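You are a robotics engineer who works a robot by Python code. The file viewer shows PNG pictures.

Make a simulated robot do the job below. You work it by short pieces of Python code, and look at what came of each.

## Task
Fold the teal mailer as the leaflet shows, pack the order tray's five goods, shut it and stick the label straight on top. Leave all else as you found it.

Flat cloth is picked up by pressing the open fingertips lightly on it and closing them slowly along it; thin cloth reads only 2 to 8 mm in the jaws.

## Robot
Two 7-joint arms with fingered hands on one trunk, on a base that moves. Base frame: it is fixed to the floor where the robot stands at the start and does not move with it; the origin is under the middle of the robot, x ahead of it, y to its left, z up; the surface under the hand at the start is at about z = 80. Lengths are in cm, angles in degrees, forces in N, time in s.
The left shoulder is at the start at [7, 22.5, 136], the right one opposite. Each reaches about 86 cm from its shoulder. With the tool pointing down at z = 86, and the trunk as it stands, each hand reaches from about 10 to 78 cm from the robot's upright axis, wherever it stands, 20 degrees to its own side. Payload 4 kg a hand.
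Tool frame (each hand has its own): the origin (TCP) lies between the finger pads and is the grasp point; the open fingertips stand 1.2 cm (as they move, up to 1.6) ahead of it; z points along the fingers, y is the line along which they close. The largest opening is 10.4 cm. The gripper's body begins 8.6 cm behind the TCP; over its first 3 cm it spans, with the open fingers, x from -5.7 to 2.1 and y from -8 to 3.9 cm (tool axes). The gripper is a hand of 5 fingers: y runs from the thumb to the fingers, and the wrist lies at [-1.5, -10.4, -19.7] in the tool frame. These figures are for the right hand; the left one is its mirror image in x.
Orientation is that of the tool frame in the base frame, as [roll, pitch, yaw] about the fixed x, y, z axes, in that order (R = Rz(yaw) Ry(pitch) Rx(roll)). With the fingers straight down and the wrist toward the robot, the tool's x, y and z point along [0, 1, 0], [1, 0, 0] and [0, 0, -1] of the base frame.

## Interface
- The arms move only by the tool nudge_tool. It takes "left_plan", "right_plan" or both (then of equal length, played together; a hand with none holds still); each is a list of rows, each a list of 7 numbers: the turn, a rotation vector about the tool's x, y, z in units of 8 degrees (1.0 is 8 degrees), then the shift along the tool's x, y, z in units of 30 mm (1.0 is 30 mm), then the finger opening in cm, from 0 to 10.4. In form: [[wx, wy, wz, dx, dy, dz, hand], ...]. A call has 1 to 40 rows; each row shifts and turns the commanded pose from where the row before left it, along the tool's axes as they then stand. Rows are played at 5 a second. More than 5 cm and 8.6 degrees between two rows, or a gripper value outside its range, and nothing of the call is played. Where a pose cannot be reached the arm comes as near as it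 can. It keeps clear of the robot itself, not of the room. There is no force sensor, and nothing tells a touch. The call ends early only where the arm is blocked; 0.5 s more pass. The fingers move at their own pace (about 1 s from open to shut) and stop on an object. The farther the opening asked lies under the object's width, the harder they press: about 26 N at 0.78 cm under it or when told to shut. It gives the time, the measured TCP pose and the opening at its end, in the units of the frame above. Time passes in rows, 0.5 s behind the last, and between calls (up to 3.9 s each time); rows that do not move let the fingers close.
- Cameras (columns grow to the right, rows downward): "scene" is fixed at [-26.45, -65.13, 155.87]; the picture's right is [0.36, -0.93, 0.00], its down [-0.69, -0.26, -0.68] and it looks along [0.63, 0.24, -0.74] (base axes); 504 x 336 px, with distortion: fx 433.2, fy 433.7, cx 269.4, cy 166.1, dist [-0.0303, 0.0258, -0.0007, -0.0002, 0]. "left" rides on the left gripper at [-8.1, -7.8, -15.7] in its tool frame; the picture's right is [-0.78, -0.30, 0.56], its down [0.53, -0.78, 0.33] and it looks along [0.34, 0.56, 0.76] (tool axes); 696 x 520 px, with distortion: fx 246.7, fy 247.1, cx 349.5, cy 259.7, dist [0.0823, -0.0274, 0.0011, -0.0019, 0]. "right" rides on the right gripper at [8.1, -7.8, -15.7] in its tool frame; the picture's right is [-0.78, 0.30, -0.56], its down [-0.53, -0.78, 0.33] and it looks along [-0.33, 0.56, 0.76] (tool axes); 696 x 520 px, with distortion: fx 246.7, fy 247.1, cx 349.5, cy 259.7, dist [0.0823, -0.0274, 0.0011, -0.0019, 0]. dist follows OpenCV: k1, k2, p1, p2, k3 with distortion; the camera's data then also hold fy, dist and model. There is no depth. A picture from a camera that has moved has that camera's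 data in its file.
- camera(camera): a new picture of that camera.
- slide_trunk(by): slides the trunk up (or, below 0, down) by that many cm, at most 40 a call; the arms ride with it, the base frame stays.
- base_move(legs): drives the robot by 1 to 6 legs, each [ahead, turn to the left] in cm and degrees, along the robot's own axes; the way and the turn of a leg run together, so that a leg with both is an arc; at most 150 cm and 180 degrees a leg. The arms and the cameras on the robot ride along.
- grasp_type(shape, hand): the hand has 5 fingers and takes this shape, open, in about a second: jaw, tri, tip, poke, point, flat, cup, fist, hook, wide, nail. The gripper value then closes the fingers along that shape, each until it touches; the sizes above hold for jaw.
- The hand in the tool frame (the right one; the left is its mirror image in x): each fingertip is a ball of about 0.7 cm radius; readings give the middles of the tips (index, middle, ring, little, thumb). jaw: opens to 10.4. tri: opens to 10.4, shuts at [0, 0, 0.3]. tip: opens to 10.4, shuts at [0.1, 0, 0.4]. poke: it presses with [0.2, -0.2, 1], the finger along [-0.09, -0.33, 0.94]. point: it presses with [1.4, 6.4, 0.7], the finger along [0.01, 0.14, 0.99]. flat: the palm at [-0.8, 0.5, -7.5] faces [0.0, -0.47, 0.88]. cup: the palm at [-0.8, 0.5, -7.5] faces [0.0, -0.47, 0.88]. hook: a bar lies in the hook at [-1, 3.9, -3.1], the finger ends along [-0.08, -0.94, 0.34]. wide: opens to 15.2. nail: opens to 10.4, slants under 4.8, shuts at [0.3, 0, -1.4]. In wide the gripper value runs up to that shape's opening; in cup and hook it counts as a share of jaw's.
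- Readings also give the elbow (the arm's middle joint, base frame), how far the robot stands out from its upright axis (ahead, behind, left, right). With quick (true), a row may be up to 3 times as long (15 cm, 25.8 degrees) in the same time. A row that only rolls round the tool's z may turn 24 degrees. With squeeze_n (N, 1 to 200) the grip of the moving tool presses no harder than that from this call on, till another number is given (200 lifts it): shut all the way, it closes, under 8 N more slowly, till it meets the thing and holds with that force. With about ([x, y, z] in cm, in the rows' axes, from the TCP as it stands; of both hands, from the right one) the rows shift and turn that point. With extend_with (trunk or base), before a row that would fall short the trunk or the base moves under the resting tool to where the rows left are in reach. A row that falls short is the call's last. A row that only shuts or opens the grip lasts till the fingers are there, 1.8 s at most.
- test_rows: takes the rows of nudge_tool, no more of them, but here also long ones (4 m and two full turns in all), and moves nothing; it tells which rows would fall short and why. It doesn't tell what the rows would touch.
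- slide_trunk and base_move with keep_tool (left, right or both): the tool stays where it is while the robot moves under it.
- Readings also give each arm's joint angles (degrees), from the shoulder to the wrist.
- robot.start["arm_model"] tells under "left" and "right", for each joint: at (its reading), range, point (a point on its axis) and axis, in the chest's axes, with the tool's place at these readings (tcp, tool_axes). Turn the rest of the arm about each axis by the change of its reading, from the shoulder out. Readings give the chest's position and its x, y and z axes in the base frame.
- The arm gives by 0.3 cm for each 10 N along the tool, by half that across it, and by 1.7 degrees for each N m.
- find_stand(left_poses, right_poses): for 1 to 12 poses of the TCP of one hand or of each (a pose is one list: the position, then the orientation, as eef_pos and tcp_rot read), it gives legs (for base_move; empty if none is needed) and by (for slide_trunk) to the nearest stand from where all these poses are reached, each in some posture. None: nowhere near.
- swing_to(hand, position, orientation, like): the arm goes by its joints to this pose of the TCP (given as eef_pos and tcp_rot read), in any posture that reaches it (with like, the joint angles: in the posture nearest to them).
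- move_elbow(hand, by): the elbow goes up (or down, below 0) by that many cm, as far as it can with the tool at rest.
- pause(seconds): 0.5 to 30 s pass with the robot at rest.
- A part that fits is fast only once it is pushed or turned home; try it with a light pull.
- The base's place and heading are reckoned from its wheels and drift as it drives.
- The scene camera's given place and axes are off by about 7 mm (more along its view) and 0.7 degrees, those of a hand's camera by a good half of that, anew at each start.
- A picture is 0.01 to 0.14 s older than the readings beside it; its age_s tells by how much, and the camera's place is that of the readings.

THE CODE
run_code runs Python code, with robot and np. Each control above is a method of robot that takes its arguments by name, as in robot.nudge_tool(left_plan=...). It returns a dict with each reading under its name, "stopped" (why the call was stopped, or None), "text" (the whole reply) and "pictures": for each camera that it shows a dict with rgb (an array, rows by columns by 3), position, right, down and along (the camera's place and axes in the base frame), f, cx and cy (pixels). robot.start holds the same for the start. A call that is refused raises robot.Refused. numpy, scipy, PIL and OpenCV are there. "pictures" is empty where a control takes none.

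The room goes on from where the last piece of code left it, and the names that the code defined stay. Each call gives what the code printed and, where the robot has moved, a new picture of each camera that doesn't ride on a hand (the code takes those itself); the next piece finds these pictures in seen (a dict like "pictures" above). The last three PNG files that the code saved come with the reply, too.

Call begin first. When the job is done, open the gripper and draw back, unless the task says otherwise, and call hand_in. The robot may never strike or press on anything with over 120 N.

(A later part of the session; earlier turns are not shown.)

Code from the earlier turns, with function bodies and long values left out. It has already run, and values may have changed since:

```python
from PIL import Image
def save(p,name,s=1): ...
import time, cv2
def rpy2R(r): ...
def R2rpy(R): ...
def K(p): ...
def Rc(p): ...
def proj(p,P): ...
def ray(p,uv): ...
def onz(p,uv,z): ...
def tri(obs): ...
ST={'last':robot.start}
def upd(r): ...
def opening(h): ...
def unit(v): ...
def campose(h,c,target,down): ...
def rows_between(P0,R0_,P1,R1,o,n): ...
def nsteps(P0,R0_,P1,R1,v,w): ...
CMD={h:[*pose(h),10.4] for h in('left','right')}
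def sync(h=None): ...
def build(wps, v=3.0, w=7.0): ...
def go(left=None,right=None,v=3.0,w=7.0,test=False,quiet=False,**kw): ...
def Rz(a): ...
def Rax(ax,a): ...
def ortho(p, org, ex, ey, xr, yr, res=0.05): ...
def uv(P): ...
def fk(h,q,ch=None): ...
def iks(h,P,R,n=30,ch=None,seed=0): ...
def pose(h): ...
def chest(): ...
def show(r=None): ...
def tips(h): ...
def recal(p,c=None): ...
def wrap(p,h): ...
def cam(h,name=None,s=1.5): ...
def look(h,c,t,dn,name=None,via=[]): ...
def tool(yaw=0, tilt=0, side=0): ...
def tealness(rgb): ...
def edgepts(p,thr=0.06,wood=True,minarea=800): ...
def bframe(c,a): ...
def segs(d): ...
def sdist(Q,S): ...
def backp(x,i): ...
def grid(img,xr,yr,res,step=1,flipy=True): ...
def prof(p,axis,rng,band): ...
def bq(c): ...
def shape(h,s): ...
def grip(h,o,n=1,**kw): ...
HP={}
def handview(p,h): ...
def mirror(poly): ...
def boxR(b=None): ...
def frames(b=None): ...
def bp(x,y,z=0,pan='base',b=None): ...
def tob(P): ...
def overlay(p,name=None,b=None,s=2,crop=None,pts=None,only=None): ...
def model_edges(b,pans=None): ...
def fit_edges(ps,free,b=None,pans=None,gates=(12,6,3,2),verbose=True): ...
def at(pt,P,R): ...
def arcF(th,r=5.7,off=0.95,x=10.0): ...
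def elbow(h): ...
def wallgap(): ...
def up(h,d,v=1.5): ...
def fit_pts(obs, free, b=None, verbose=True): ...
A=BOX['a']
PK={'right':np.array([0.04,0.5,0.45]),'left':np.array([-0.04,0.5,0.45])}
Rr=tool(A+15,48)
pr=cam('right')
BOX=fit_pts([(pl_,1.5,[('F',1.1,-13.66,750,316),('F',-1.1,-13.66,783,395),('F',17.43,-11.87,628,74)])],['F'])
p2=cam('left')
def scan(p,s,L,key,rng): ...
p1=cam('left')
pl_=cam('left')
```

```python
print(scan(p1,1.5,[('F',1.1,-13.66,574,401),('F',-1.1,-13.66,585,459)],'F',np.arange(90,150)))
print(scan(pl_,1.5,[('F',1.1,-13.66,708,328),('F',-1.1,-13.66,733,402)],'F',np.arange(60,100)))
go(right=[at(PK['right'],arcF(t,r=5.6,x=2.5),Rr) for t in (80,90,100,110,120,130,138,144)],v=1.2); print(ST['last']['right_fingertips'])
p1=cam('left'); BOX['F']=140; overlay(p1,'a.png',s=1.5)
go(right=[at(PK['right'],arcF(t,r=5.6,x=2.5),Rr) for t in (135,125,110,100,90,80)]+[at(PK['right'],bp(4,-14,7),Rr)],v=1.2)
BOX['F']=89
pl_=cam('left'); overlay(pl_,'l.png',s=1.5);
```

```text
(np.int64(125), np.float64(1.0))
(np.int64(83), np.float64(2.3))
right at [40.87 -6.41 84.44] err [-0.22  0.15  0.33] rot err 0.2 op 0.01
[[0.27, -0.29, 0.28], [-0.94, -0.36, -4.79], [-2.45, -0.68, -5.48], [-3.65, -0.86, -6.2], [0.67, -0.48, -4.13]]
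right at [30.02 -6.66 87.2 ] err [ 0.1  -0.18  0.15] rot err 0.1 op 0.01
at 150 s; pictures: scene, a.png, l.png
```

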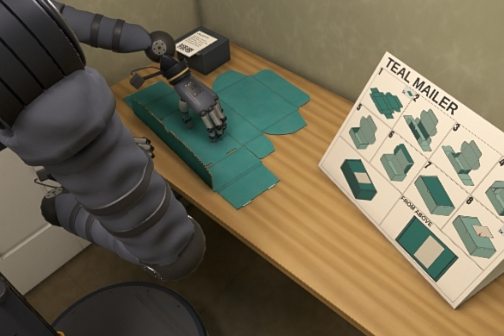

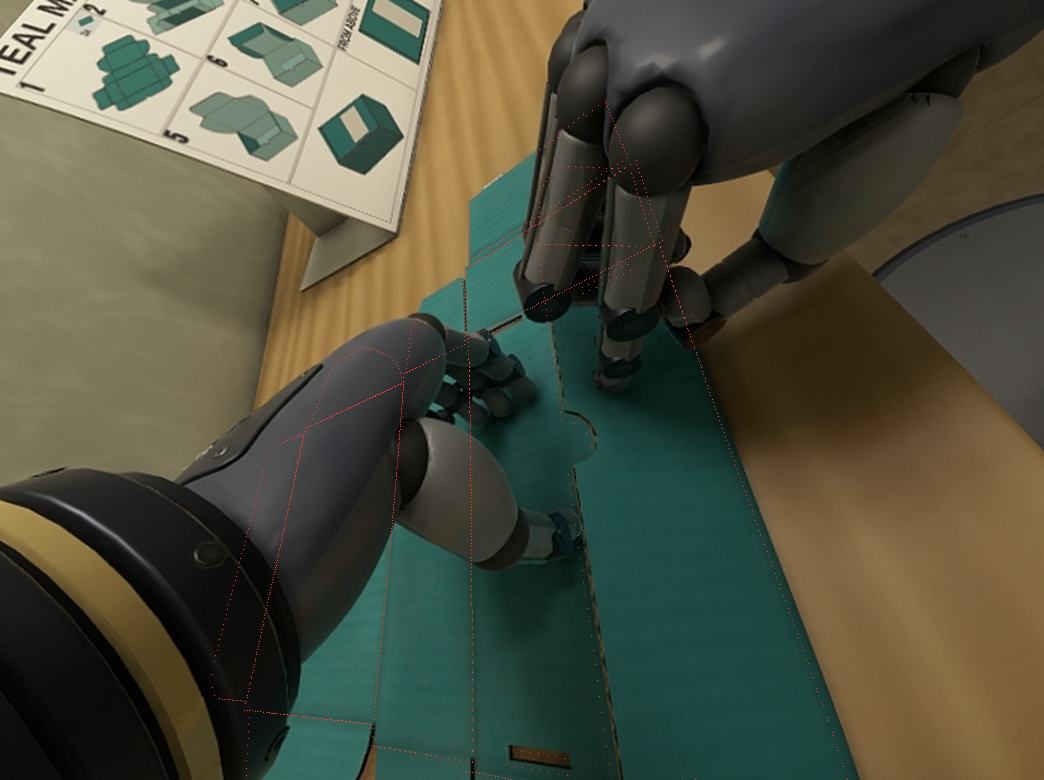

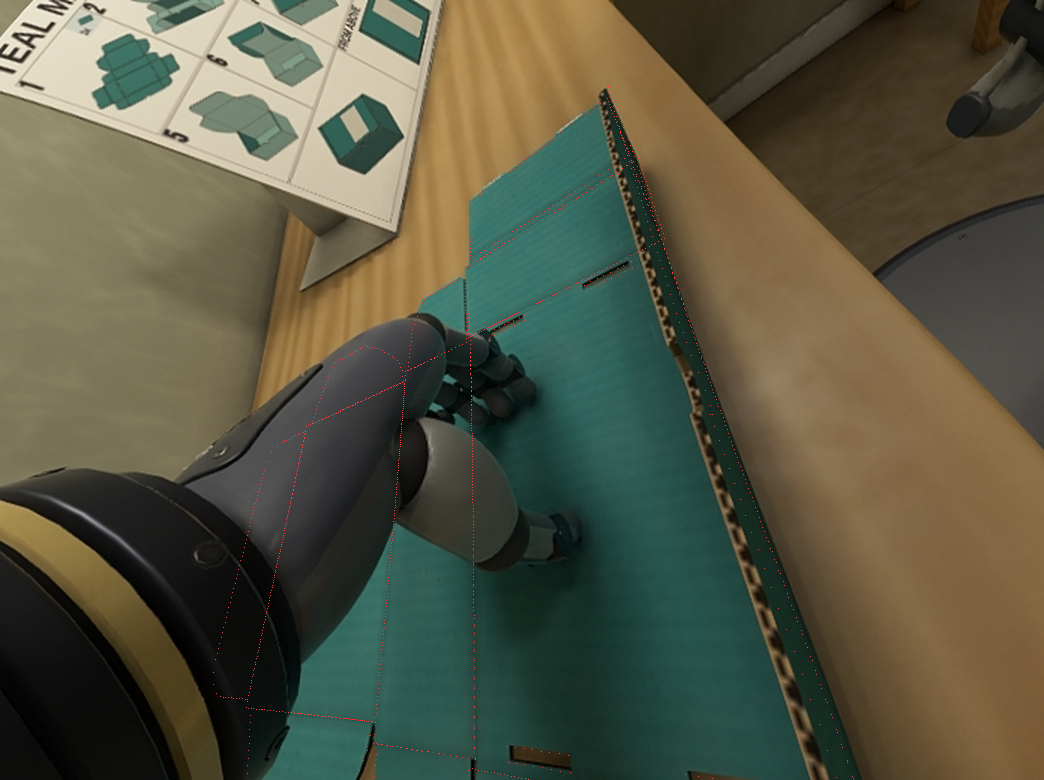

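```python
BOX['F']=90
go(right=[at(PK['right'],bp(14,-14,10),tool(A+25,35)),at(PK['right'],bp(27,-3,8),tool(A+70,10))],v=2.5)
shape('right','nail'); grip('right',4.2); print(ST['last']['right_fingertips']); TH=np.array(ST['last']['right_fingertips'][4])
Rr=tool(A+80,4)
pl=at(TH,bp(27.3,0,2.0),Rr)
if go(right=pl,test=True):
    go(right=pl,v=2); show()
    for z in(1.3,1.0,0.8,0.6):
        go(right=at(TH,bp(27.3,0,z),Rr),v=0.5); print(z,ST['last']['right_fingertips'][4],tob(tips('right'))[[0,4]])
pr=cam('right'); pl_=cam('left'); overlay(pr,'r.png',s=3,crop=(150,200,500,480)); overlay(pl_,'l.png',s=3,crop=(250,0,550,220));
```

```text
right at [ 38.16 -31.11  88.55] err [0.19 0.09 0.07] rot err 0.3 op 0.01
[[0.12, 2.82, -1.28], [-0.94, -0.36, -4.79], [-2.54, -0.72, -5.61], [-3.7, -0.79, -6.19], [0.09, -2.89, -1.47]]
TEST every row is in reach
right at [ 42.21 -28.5   80.88] err [0.06 0.09 0.02] rot err 0.6 op 4.17
t 157.6 stopped: None chest [ -0.27 -10.53 135.98]
  left [46.62 -5.44 81.44] [179.9   0.    6.7] op 6.46 jaw q [ 38.  28. -71.  75.  78. -44. -53.] el [ 26.26  25.15 112.34]
  right [ 42.21 -28.5   80.88] [175.9   0.3 162.4] op 4.17 nail q [  60.   46. -117.   85.  -39.   12.   91.] el [ 26.7  -55.85 123.31]
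right at [ 42.47 -28.53  80.28] err [0.32 0.06 0.12] rot err 0.6 op 4.17
1.3 [0.14, -2.91, -1.51] [[21.57  1.24  1.64]
 [27.22  0.27  1.46]]
right at [ 42.27 -28.61  80.06] err [ 0.12 -0.01  0.2 ] rot err 0.7 op 4.17
1.0 [0.14, -2.91, -1.51] [[21.66  1.05  1.42]
 [27.32  0.09  1.24]]
right at [ 42.3  -28.51  79.79] err [0.15 0.08 0.13] rot err 0.7 op 4.17
0.8 [0.14, -2.91, -1.51] [[21.56  1.06  1.14]
 [27.21  0.1   0.97]]
right at [ 42.22 -28.6   79.59] err [ 0.06 -0.    0.13] rot err 0.7 op 4.17
0.6 [0.14, -2.91, -1.51] [[21.66  0.99  0.94]
 [27.31  0.03  0.77]]
at 160 s; pictures: scene, r.png, l.png
```

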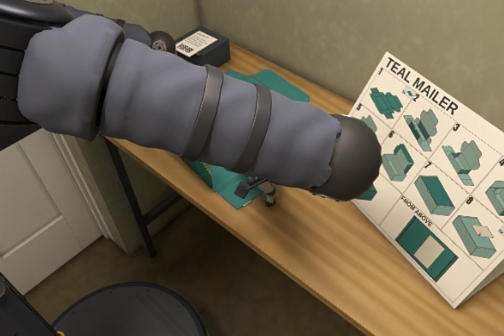

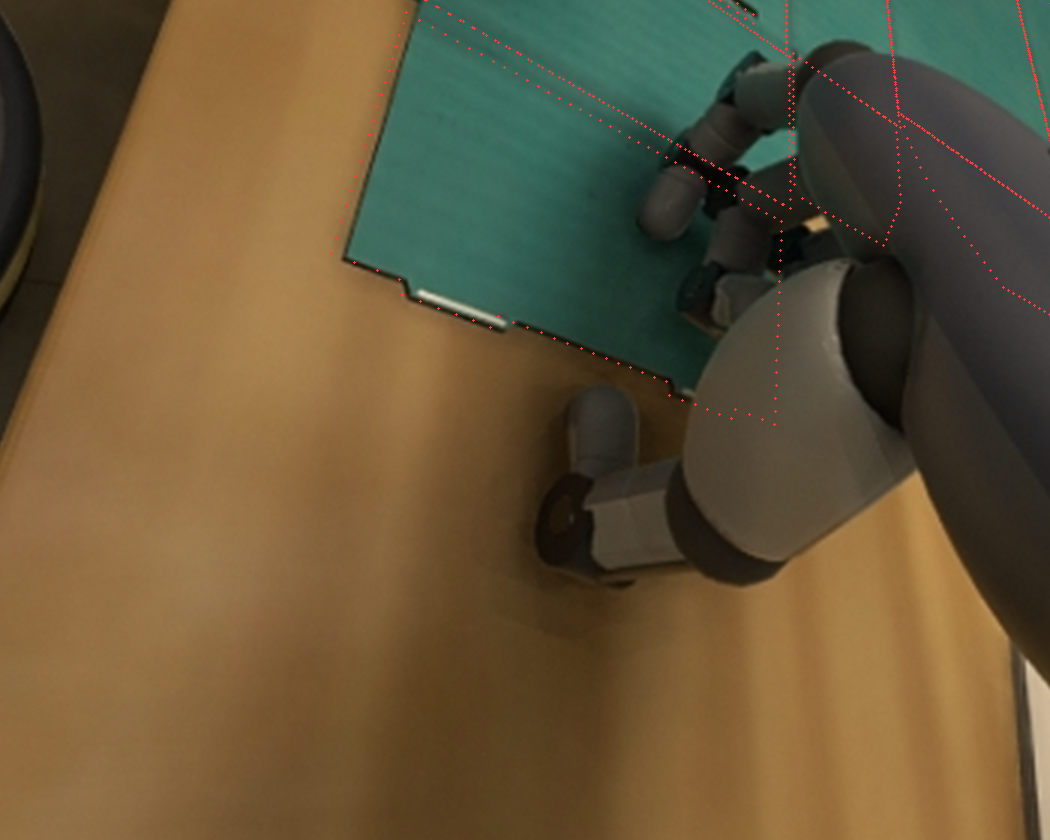

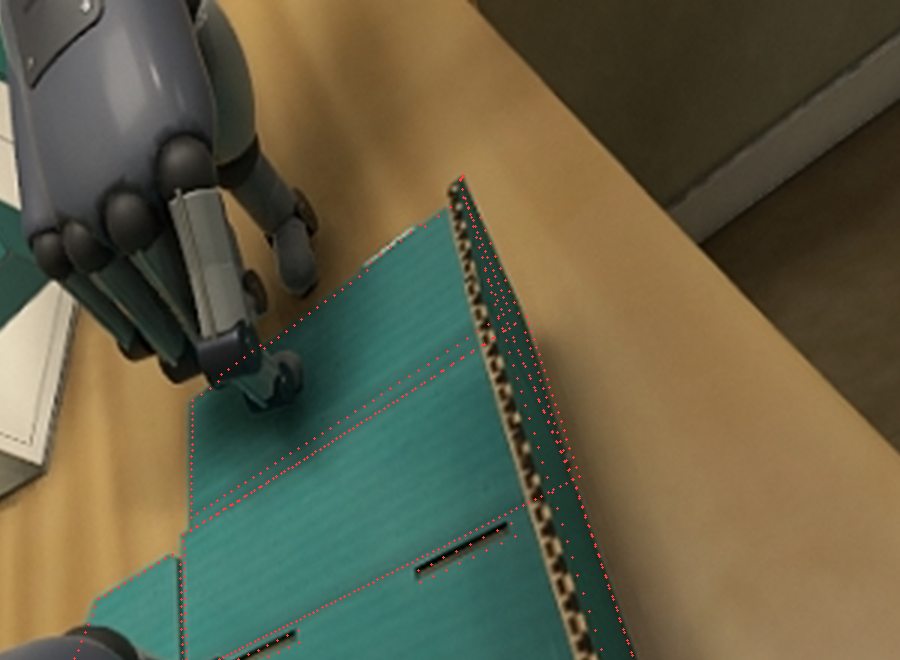

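```python
Rr=tool(A+85,9)
for z in(0.6,0.45,0.3):
    go(right=at(TH,bp(26.9,0,z),Rr),v=0.5); print(z,ST['last']['right_fingertips'][4],tob(tips('right'))[[0,4]].ravel())
for x in(26.3,25.9,25.6):
    go(right=at(TH,bp(x,0,0.4),Rr),v=0.25); print(x,ST['last']['right_fingertips'][4],tob(tips('right'))[[0,4]].ravel())
pr=cam('right'); overlay(pr,'a.png',s=3,crop=(150,200,500,480))
go(right=at(TH,bp(25.3,0,2.0),tool(A+85,18)),v=0.3,w=2); print(ST['last']['right_fingertips'][4],tob(tips('right'))[[0,4]].ravel())
pr=cam('right'); pl_=cam('left'); overlay(pr,'r.png',s=3,crop=(150,200,500,480)); overlay(pl_,'l.png',s=3,crop=(250,0,550,220));
```

```text
right at [ 42.09 -28.13  79.79] err [ 0.11 -0.11  0.07] rot err 0.4 op 4.17
0.6 [0.14, -2.91, -1.51] [21.33  0.57  1.36 27.01  0.08  0.72]
right at [ 42.19 -27.94  79.72] err [0.21 0.09 0.15] rot err 0.3 op 4.17
0.45 [0.14, -2.91, -1.51] [21.12  0.65  1.29 26.8   0.14  0.65]
right at [ 42.19 -27.94  79.7 ] err [0.21 0.09 0.28] rot err 0.3 op 4.24
0.3 [0.14, -2.91, -1.51] [21.12  0.65  1.28 26.8   0.15  0.63]
right at [ 42.27 -27.64  79.77] err [ 0.2  -0.21  0.25] rot err 0.5 op 4.21
26.3 [0.14, -2.91, -1.51] [20.81  0.69  1.33 26.49  0.17  0.71]
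right at [ 42.28 -27.2   79.88] err [ 0.16 -0.16  0.36] rot err 0.5 op 4.18
25.9 [0.05, -2.98, -1.38] [20.37  0.65  1.44 26.11  0.21  0.68]
right at [ 42.26 -27.17  79.85] err [ 0.1  -0.44  0.33] rot err 0.6 op 4.2
25.6 [0.12, -3.07, -1.47] [20.35  0.62  1.41 26.18  0.11  0.74]
right at [ 42.35 -26.68  81.8 ] err [ 0.11 -0.35  0.18] rot err 0.3 op 4.21
[0.02, -2.99, -1.54] [20.15  0.61  3.76 25.75  0.22  2.24]
at 166 s; pictures: scene, a.png, r.png, l.png
```

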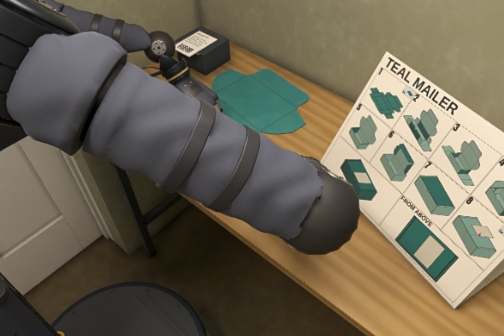

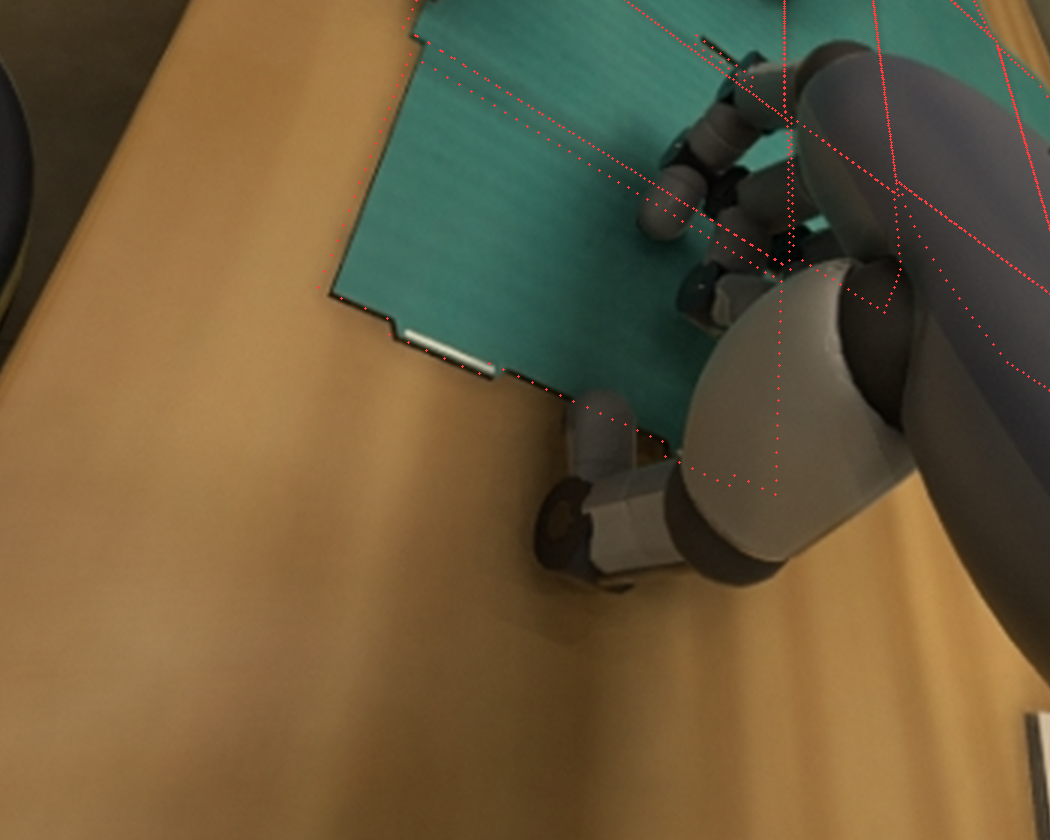

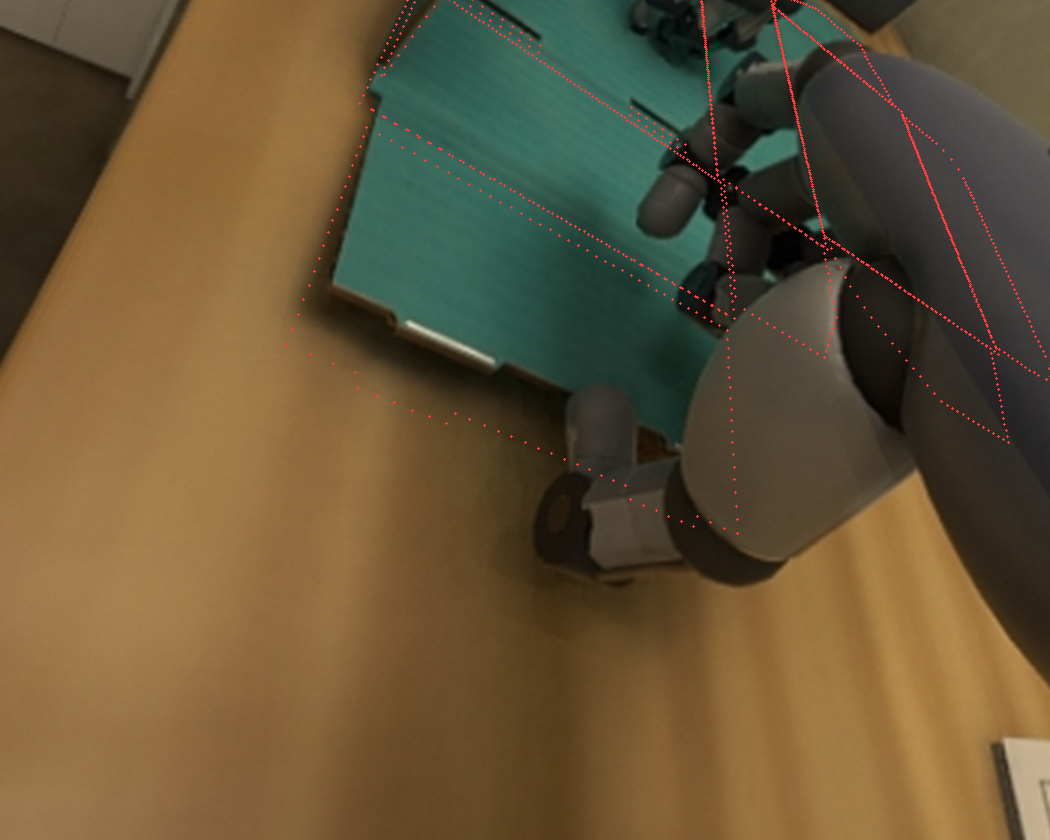

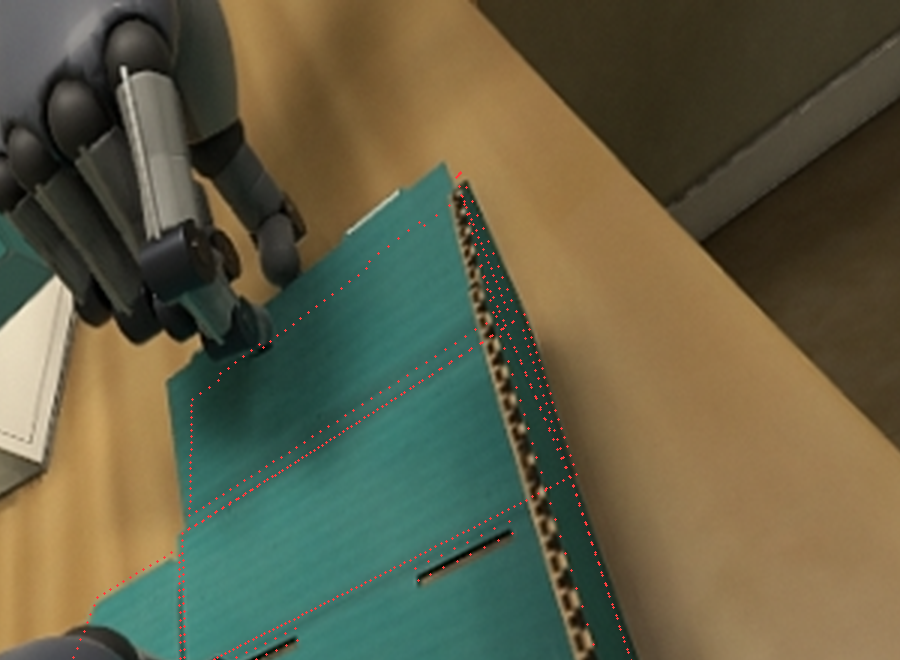

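```python
go(right=[at(TH,bp(25.7,0,0.75),tool(A+85,9)),at(TH,bp(27.5,0,0.8),tool(A+85,9)),at(TH,bp(28,0,8),tool(A+60,9))],v=0.8)
MCP=np.array([[0.9,3.1,-7.5],[-1.0,3.2,-7.6],[-2.7,2.7,-8.0],[-4.3,2.0,-8.6]]); LK=np.array([[4.6,2.5,1.45],[4.7,2.6,1.5],[4.5,2.5,1.45],[3.9,2.1,1.4]])
def finger(i,tip,cpl=0.65):
    m=MCP[i]; d=np.array(tip)-m; L=LK[i]; tgt=np.hypot(d[1],d[2]); qs=np.radians(np.linspace(0,115,116))
    def ch(q,a0=0): 
        a=a0-np.array([0,q,q*(1+cpl)]); return np.cumsum(np.c_[L*np.sin(a),L*np.cos(a)],0)
    q=qs[np.argmin([abs(np.linalg.norm(ch(q)[-1])-tgt) for q in qs])]; e=ch(q)[-1]; c=ch(q,np.arctan2(d[1],d[2])-np.arctan2(e[0],e[1]))
    return [m,m+[d[0]*.6,*c[0]],m+[d[0]*.9,*c[1]],np.array(tip,float)]
def thumb(tip,shp):
    t=np.array(tip,float); c=np.array([0.2,-2.2,-9.5])
    if shp=='nail' and abs(t[1])<3.2: ip=t+[0,-2.0,-0.35]; mc=ip+[0.1,0.0,-3.5]
    elif shp in('poke','fist'): ip=t+[-0.3,-1.5,1.5]; mc=np.array([0.6,-4.0,-4.8])
    elif shp=='point': ip=t+[0,-2,0.2]; mc=np.array([1.2,-1.3,-4.7])
    else:
        f=np.clip(-t[1]/5.9,0,1.5); ip=t+[0,-0.7+1.3*f,-1.75]; mc=np.array([0.1,-2.5-1.9*f,-4.9])
    return [c,mc,ip,t]
def handmodel(h,shp=None,tp=None):
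    shp=shp or ST['last'][h+'_shape']; 
    if tp is None: 
        tp=np.array(ST['last'][h+'_fingertips'],float)
        if h=='left': tp=tp*[-1,1,1]
    S=[]
    def seg(a,b,r0,r1,lab,st=0.7):
        n=max(2,int(np.linalg.norm(np.array(a)-b)/st)+1)
        for t in np.linspace(0,1,n): S.append([*(np.array(a)*(1-t)+np.array(b)*t),r0*(1-t)+r1*t,lab])
    for i in range(4):
        J=finger(i,tp[i]); seg(J[0],J[1],1.05,0.88,i+10); seg(J[1],J[2],0.88,0.78,i+10); seg(J[2],J[3],0.78,0.76,i)
        seg(J[0]+[0,-0.6,-0.6],[-1.5+(J[0][0]+1.7)*0.55,-4.3,-13],1.3,1.6,20,1.3)
    J=thumb(tp[4],shp); seg(J[0],J[1],2.0,1.3,20); seg(J[1],J[2],1.0,0.92,14); seg(J[2],J[3],0.9,0.78,4)
    seg([-1.5,-6,-14],[-1.5,-10.4,-19.7],3.2,3.8,21,1.5); seg([8.1,-7.8,-15.7],[8.9,-9.2,-17.6],2.0,2.2,22,1.5); seg([8.5,-9.2,-17.6],[1,-9,-18],0.8,0.8,22,1.5)
    S=np.array(S)
    if h=='left': S[:,0]*=-1
    return S
def drawhand(img,p,S,P,R,s):
    W=S[:,:3]@R.T+P; C=(W-p['position'])@Rc(p).T; ok=C[:,2]>2
    for q,r,c in zip(proj(p,W[ok]),S[ok,3],C[ok]): cv2.circle(img,(int(q[0]*s),int(q[1]*s)),int(r*p['f']/c[2]*s),(255,255,0),1)
    return img
ims=[]
for k in [('jaw',10.4),('jaw',0),('nail',4),('poke',None),('point',None)]:
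    p,tp=HP[k]; p=recal(p); P=np.array([47.87,-21.99,95.06]); R=rpy2R([179.9,-0.1,89.8]); S=handmodel('right',k[0],tp)
    im=ortho(p,P,-R[:,1],R[:,2],(-13,13),(-14,4),0.05)
    W=S[:,:3]@R.T+P; o=p['position']; t=((P-o)@R[:,0])/((W-o)@R[:,0]); Q=(o+(W-o)*t[:,None]-P)@R
    for q,r in zip(Q[::2],(S[:,3]*t)[::2]): cv2.circle(im,(int((13-q[1])/0.05),int((q[2]+14)/0.05)),int(r/0.05),(255,255,0),1)
    ims.append(im)
ims.append(ims[0]*0)
Image.fromarray(np.vstack([np.hstack(ims[:3]),np.hstack(ims[3:])])).save('a.png')
pr=cam('right'); im=overlay(pr,s=1.5); Image.fromarray(drawhand(im,pr,handmodel('left')[::2],*pose('left'),1.5)).save('r.png')
```

```text
right at [ 43.2  -29.56  87.23] err [0.19 0.17 0.11] rot err 0.3 op 4.19
at 170 s; pictures: scene, a.png, r.png
```

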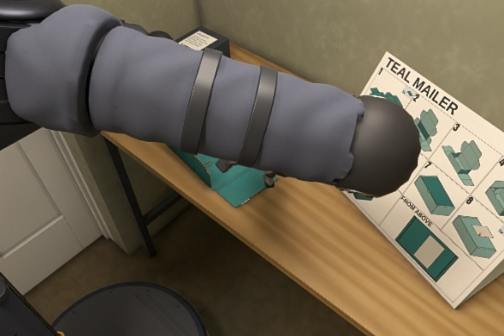

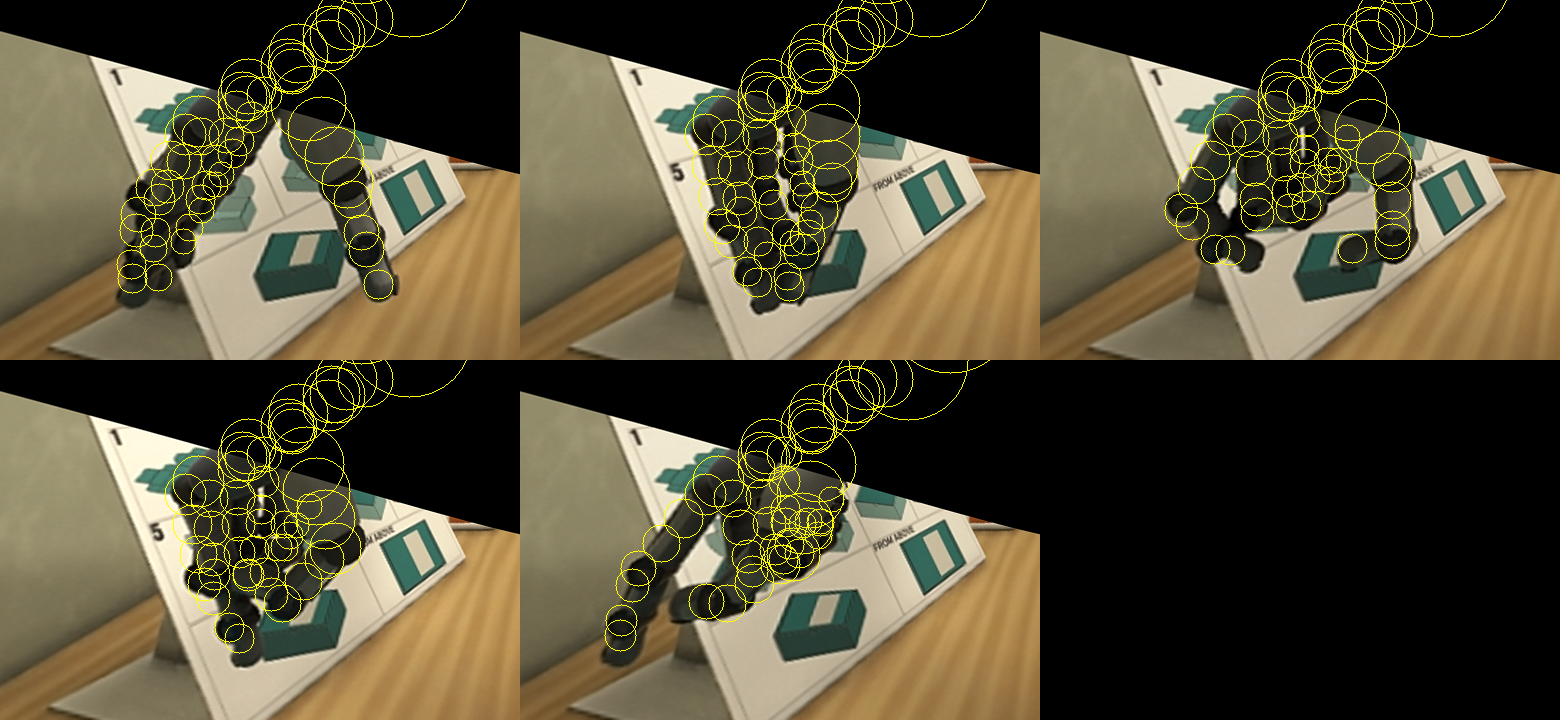

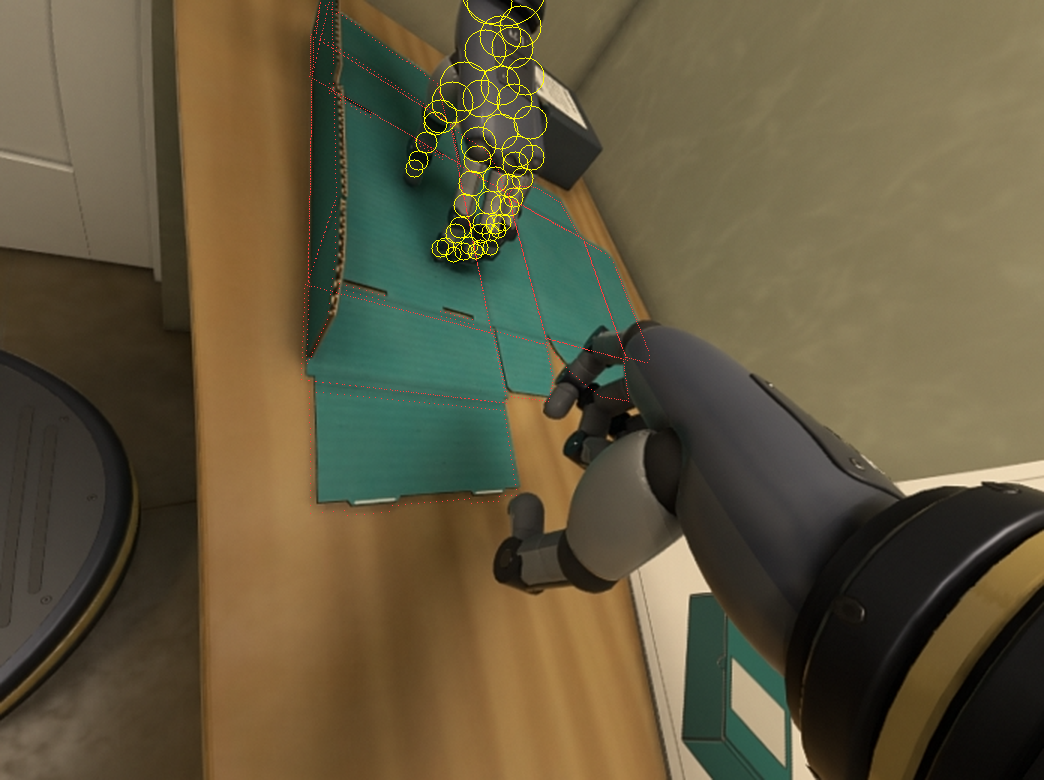

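```python
go(right=([36,-36,98],tool(20,5)),v=2.5)
up('left',8)
pr=cam('right'); pl_=cam('left'); ps=cam('scene'); BOX=fit_edges([pr,pl_,ps],['u','v','a'],gates=(6,3,2)); A=BOX['a']
pl=[(bp(-3,-6.9,10),tool(A),4.0)]
if go(left=pl,test=True):
    go(left=pl); go(left=(bp(-3,-6.9,4.3),None),v=1.2); grip('left',0); print(opening('left'),ST['last']['left_fingertips']); show()
overlay(cam('right'),'r.png',s=1.5);
```

```text
right at [ 36.19 -35.91  98.11] err [0.19 0.09 0.11] rot err 0.7 op 4.19
{'u': 45.18, 'v': -4.03, 'a': -7.8} n 830 of 841 rms 0.51
TEST every row is in reach
STOPPED stopped in row 2 (left hand): the arm was blocked; the commanded pose is now the measured one
t 175.0 stopped: stopped in row 2 (left hand): the arm was blocked; the commanded pose is now the measured one chest [ -0.2  -10.51 135.86]
  left [46.05 -5.8  88.76] [179.6   0.4   7.7] op 3.69 jaw q [ 38.  32. -64.  89.  72. -53. -41.] el [ 25.85  27.81 113.63]
  right [ 36.31 -35.87  98.04] [174.9   0.3 110.5] op 4.19 nail q [  82.   78. -130.  135.    1.  -40.   81.] el [ 14.2  -65.11 133.91]
left at [38.69  0.01 84.39] err [-0.06  0.13 -0.03] rot err 0.0 op 4.05
0.01 [[-0.58, 0.36, 0.58], [1.05, 0.29, 0.4], [2.89, 0.42, -0.05], [4.14, 0.57, -1.2], [0.04, -0.72, 0.36]]
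t 179.3 stopped: None chest [ -0.18 -10.48 135.98]
  left [38.73 -0.02 84.4 ] [179.6   0.4   7.7] op 0.01 jaw q [ 27.  43. -65.  98.  71. -45. -45.] el [ 19.78  33.1  113.78]
  right [ 36.19 -35.84  98.2 ] [174.9   0.3 110.5] op 4.19 nail q [  82.   78. -130.  135.    1.  -40.   81.] el [ 14.2  -65.11 133.91]
at 179 s; pictures: scene, r.png
```

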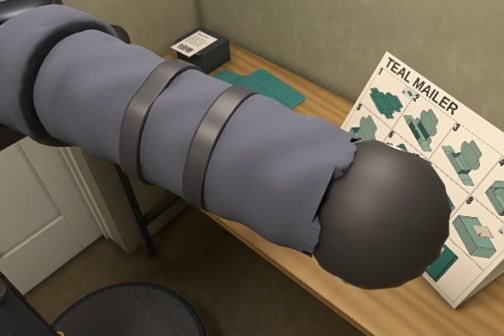

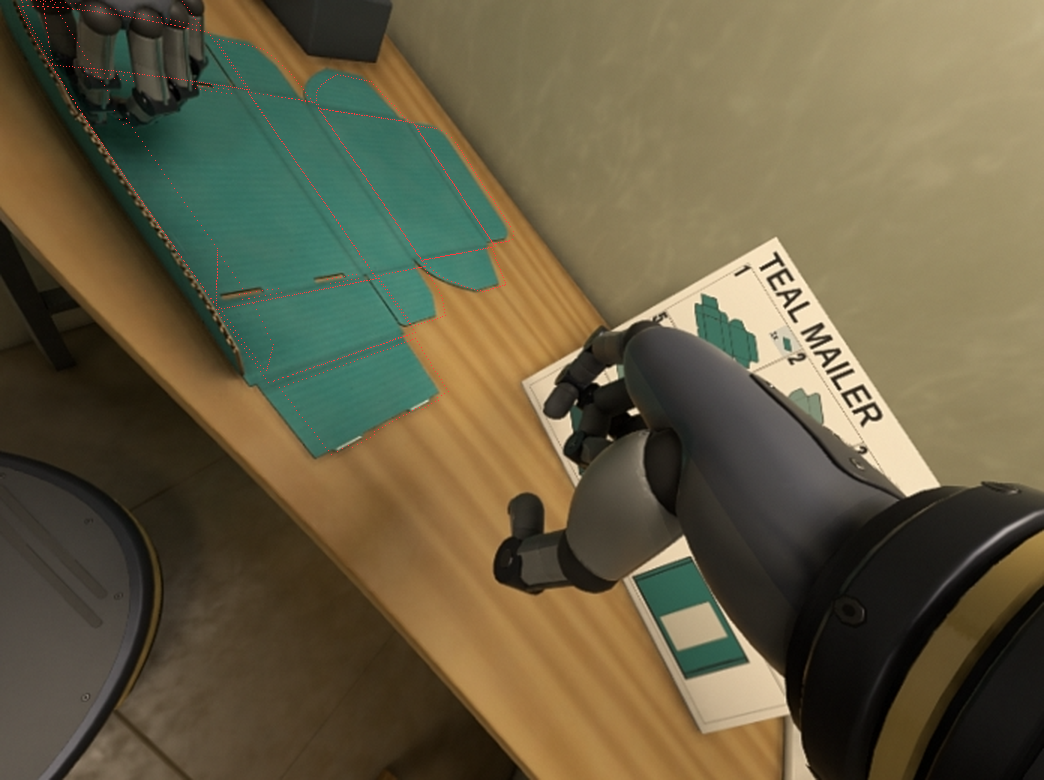

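```python
_go=go
class Stop(Exception): pass
def go(*a,**k):
    r=_go(*a,**k)
    if not k.get('test'):
        if r['stopped']: raise Stop(r['stopped'])
        if wallgap()<12: print('!! left elbow near wall',round(wallgap(),1),elbow('left'))
    return r
def tgo(**k):
    kk={h:k[h] for h in('left','right') if h in k}
    import io,contextlib
    s=io.StringIO()
    with contextlib.redirect_stdout(s): ok=go(**kk,test=True)
    if not ok: raise Stop(s.getvalue())
    return go(**k)
r=upd(robot.move_elbow(hand='left',by=-6)); print(r['stopped'],elbow('left'),wallgap()); sync('left')
go(left=(CMD['left'][0]+[1.2,0,0.5],None),v=0.6); up('left',7); print(elbow('left'),wallgap())
r=upd(robot.base_move(legs=[[-8,0]])); sync(); show()
pr=cam('right'); pl_=cam('left'); ps=cam('scene'); BOX=fit_edges([pr,pl_],['u','v','a'],gates=(12,6,3,2))
overlay(pr,'r.png',s=1.5); overlay(pl_,'l.png',s=1.5);
```

```text
None [ 13.9   28.68 108.02] 18.000826036822367
left at [39.91 -0.02 84.92] err [-0.05 -0.04  0.1 ] rot err 0.2 op 0.01
[ 15.52  29.83 109.16] 16.10876114305572
t 184.4 stopped: None chest [ -7.93 -10.25 135.8 ]
  left [32.04  0.3  92.06] [179.5   0.6   7.3] op 0.01 jaw q [ 14.  35. -36. 108.  63. -70. -46.] el [  7.86  30.09 109.3 ]
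  right [ 28.35 -35.6   98.04] [174.9   0.2 110.7] op 4.19 nail q [  82.   78. -130.  135.    1.  -40.   81.] el [  6.09 -65.03 133.49]
{'u': 44.04, 'v': -3.42, 'a': -7.48} n 724 of 724 rms 0.40
at 184 s; pictures: scene, r.png, l.png
```

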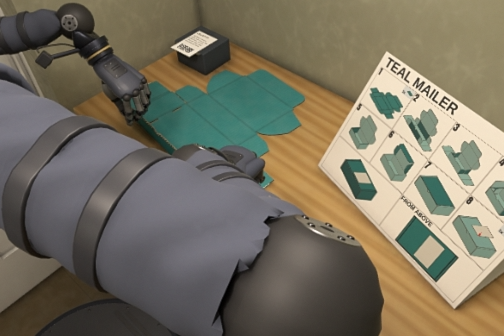

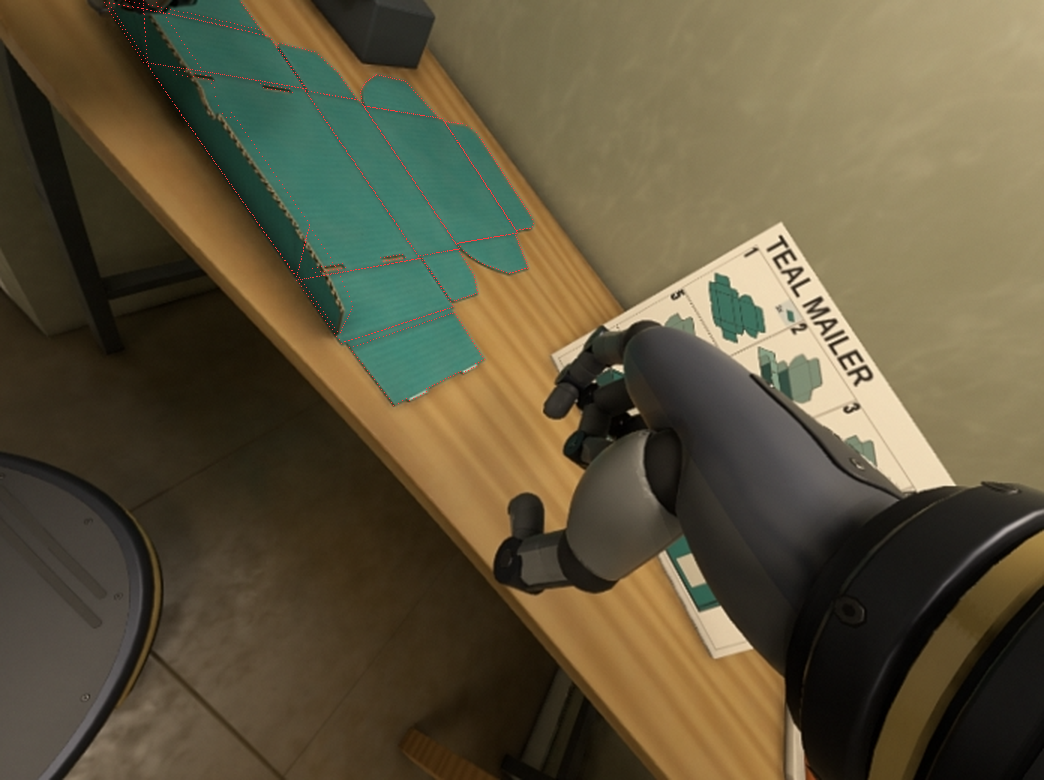

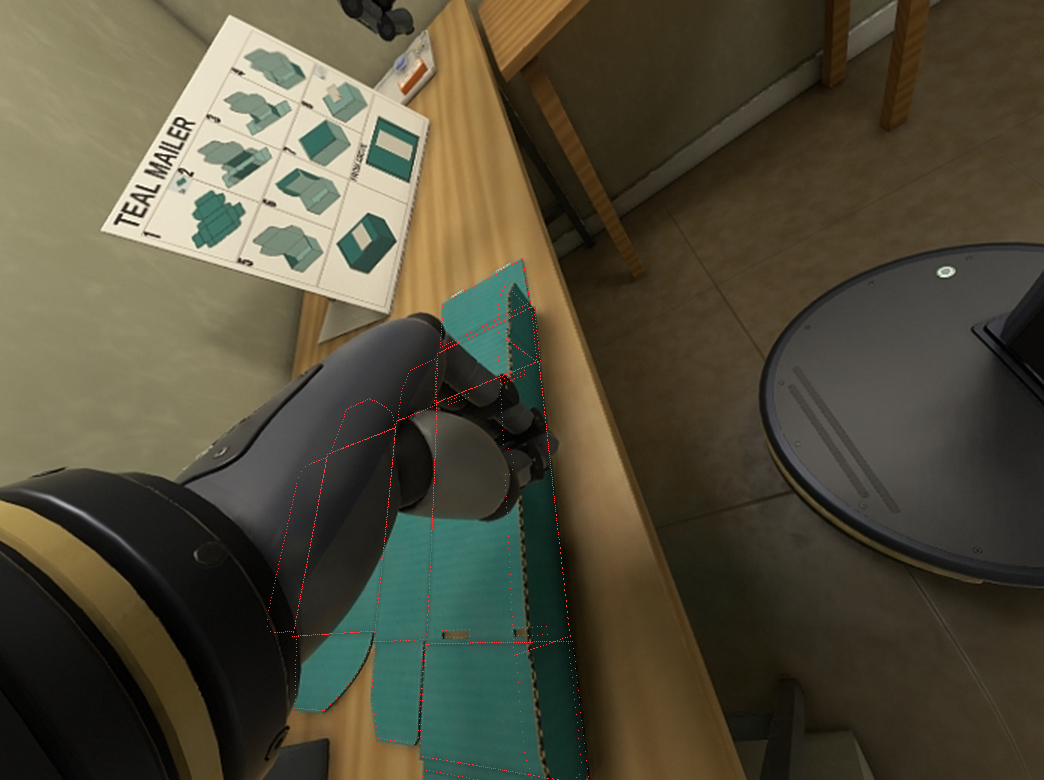

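```python
BOX['F']=88; A=BOX['a']
tgo(left=[(bp(-3,-6.8,10),tool(A),4.0)])
go(left=(bp(-3,-6.9,4.3),None),v=1.2); grip('left',0); print(opening('left'),ST['last']['left_fingertips'])
def carry(h,u,v,a,dz=0,step=8,**k):
    # move the box (held by h) to pose u,v,a about its centre
    P,R=CMD[h][:2]; u0,v0,a0=BOX['u'],BOX['v'],BOX['a']; n=max(1,int(abs(a-a0)/step+0.99)); pl=[]
    for i in range(1,n+1):
        t=i/n; Q=Rz((a-a0)*t); pl.append((Q@(P-[u0,v0,0])+[u0+(u-u0)*t,v0+(v-v0)*t,dz*t],Q@R))
    tgo(**{h:pl},**dict(dict(v=1.0,w=3.0),**k)); BOX.update(u=u,v=v,a=a)
carry('left',39.5,-1.5,-15); carry('left',39.5,-1.5,-48); show()
pr=cam('right'); pl_=cam('left'); ps=cam('scene'); 
overlay(pr,'r.png',s=1.5); overlay(pl_,'l.png',s=1.5);
```

```text
left at [37.51  0.35 90.  ] err [-0.17 -0.08 -0.12] rot err 0.3 op 3.71
left at [37.59  0.28 84.46] err [ 0.   -0.17  0.04] rot err 0.4 op 3.71
0.0 [[-0.58, 0.37, 0.41], [1.03, 0.37, 0.23], [2.83, 0.3, 0.08], [4.16, 0.23, -1.18], [0.0, -0.87, 0.22]]
left at [33.42  3.05 84.5 ] err [-0.19 -0.13  0.08] rot err 0.1 op 0.0
left at [37.1   5.57 84.47] err [-0.01 -0.07  0.05] rot err 0.5 op 0.0
t 196.0 stopped: None chest [ -7.99 -10.22 135.76]
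  left [37.1   5.57 84.47] [179.6  -0.3  42. ] op 0.0 jaw q [ 12.  39. -41.  98.  46. -45. -14.] el [  6.3   31.84 110.05]
  right [ 28.33 -35.61  98.06] [174.9   0.2 110.7] op 4.19 nail q [  82.   78. -130.  135.    1.  -40.   81.] el [  6.44 -64.93 133.01]
at 196 s; pictures: scene, r.png, l.png
```

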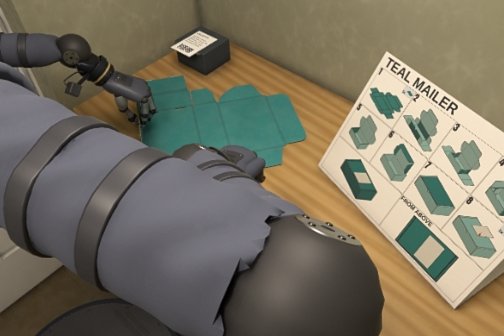

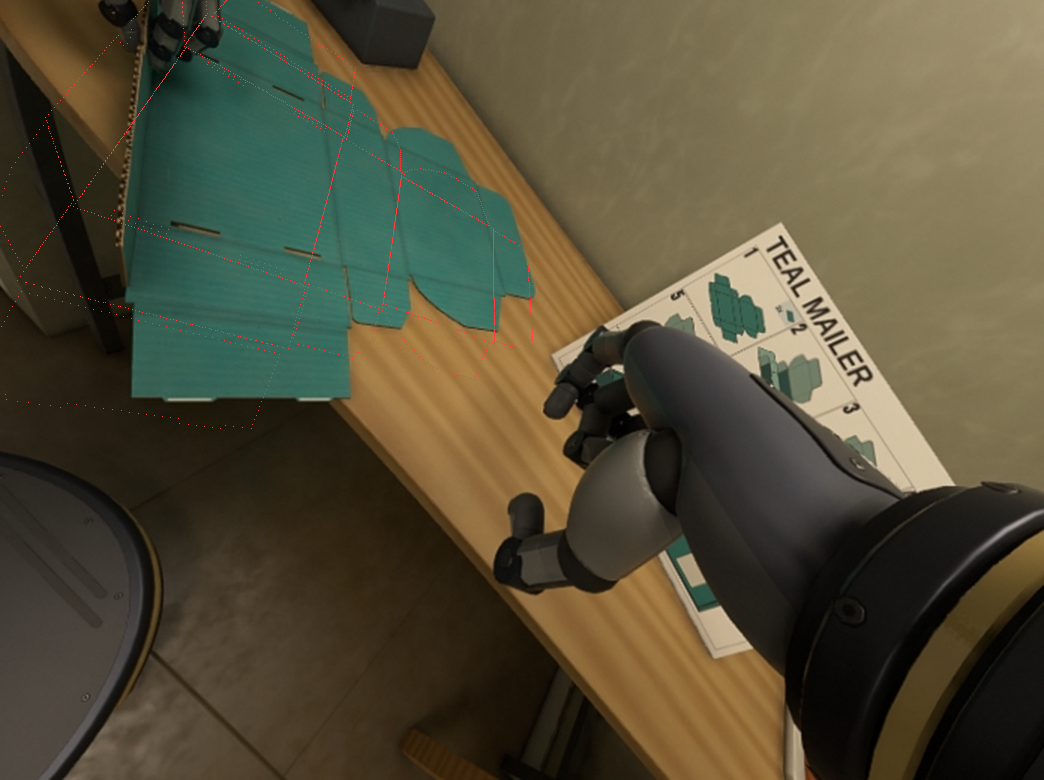

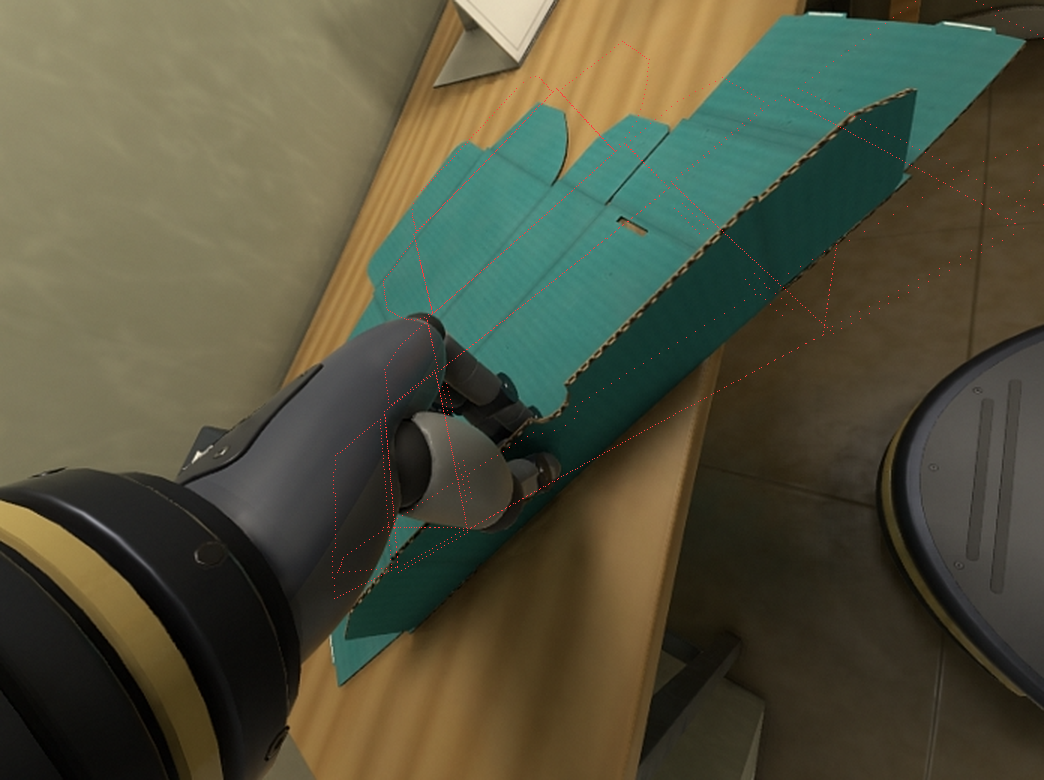

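```python
def search(ps,rng,b=None,pans=None):
    # coarse search over given parameter grids using teal/wood edges
    import itertools
    b=dict(b or BOX); E=[edgepts(p) for p in ps]; E=[ray(p,e[::4,:2]) for p,e in zip(ps,E)]; best=[]
    for vals in itertools.product(*rng.values()):
        bb=dict(b,**dict(zip(rng,map(float,vals)))); S=model_edges(bb,pans); c=0
        for p,d in zip(ps,E):
            A=S[:,0]-p['position'];B=S[:,1]-p['position']; N=np.cross(A,B); N/=np.linalg.norm(N,axis=1,keepdims=True)+1e-12
            ins=(d@np.cross(N,A).T>0)&(d@np.cross(B,N).T>0); dist=np.abs(d@N.T)*p['f']; dist[~ins]=1e3; c+=np.minimum(dist.min(1),8).sum()
        best.append((c,bb))
    return min(best,key=lambda a:a[0])[1]
def locate(ps,du=3,da=9,free=['u','v','a']):
    b=search(ps,dict(u=BOX['u']+np.linspace(-du,du,5),v=BOX['v']+np.linspace(-du,du,5),a=BOX['a']+np.linspace(-da,da,7)))
    BOX.update(fit_edges(ps,free,b,gates=(10,5,3,2)))
BOX['a']=-36; locate([pr,pl_])
carry('left',39.5,-1.5,-70)
pr=cam('right'); pl_=cam('left'); locate([pr,pl_]); show()
carry('left',39.5,-1.0,-90)
pr=cam('right'); pl_=cam('left'); locate([pr,pl_]); show()
overlay(pr,'r.png',s=1.5); overlay(pl_,'l.png',s=1.5);
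```

```text
{'u': 40.85, 'v': -0.58, 'a': -34.22} n 919 of 921 rms 0.38
left at [39.98  5.72 84.47] err [-0.13 -0.01  0.05] rot err 0.2 op 0.0
{'u': 39.51, 'v': -1.28, 'a': -70.73} n 770 of 788 rms 0.39
t 199.3 stopped: None chest [ -8.03 -10.24 135.67]
  left [39.98  5.72 84.47] [180.   -0.2   6.3] op 0.0 jaw q [ 28.  36. -49.  79.  80. -58. -67.] el [ 13.97  29.95 111.96]
  right [ 28.31 -35.64  98.06] [174.9   0.2 110.7] op 4.19 nail q [  82.   78. -130.  135.    1.  -40.   81.] el [  6.44 -64.93 133.01]
left at [42.26  5.26 84.52] err [-0.12 -0.16  0.1 ] rot err 0.3 op 0.0
{'u': 39.3, 'v': -1.03, 'a': -91.49} n 571 of 656 rms 0.54
t 201.4 stopped: None chest [ -7.99 -10.25 135.79]
  left [42.26  5.26 84.52] [179.9  -0.2 -12.9] op 0.0 jaw q [ 37.  29. -52.  64.  86. -71. -89.] el [ 18.31  26.64 113.03]
  right [ 28.36 -35.63  98.04] [174.9   0.2 110.7] op 4.19 nail q [  82.   78. -130.  135.    1.  -40.   81.] el [  6.44 -64.93 133.01]
at 201 s; pictures: scene, r.png, l.png
```

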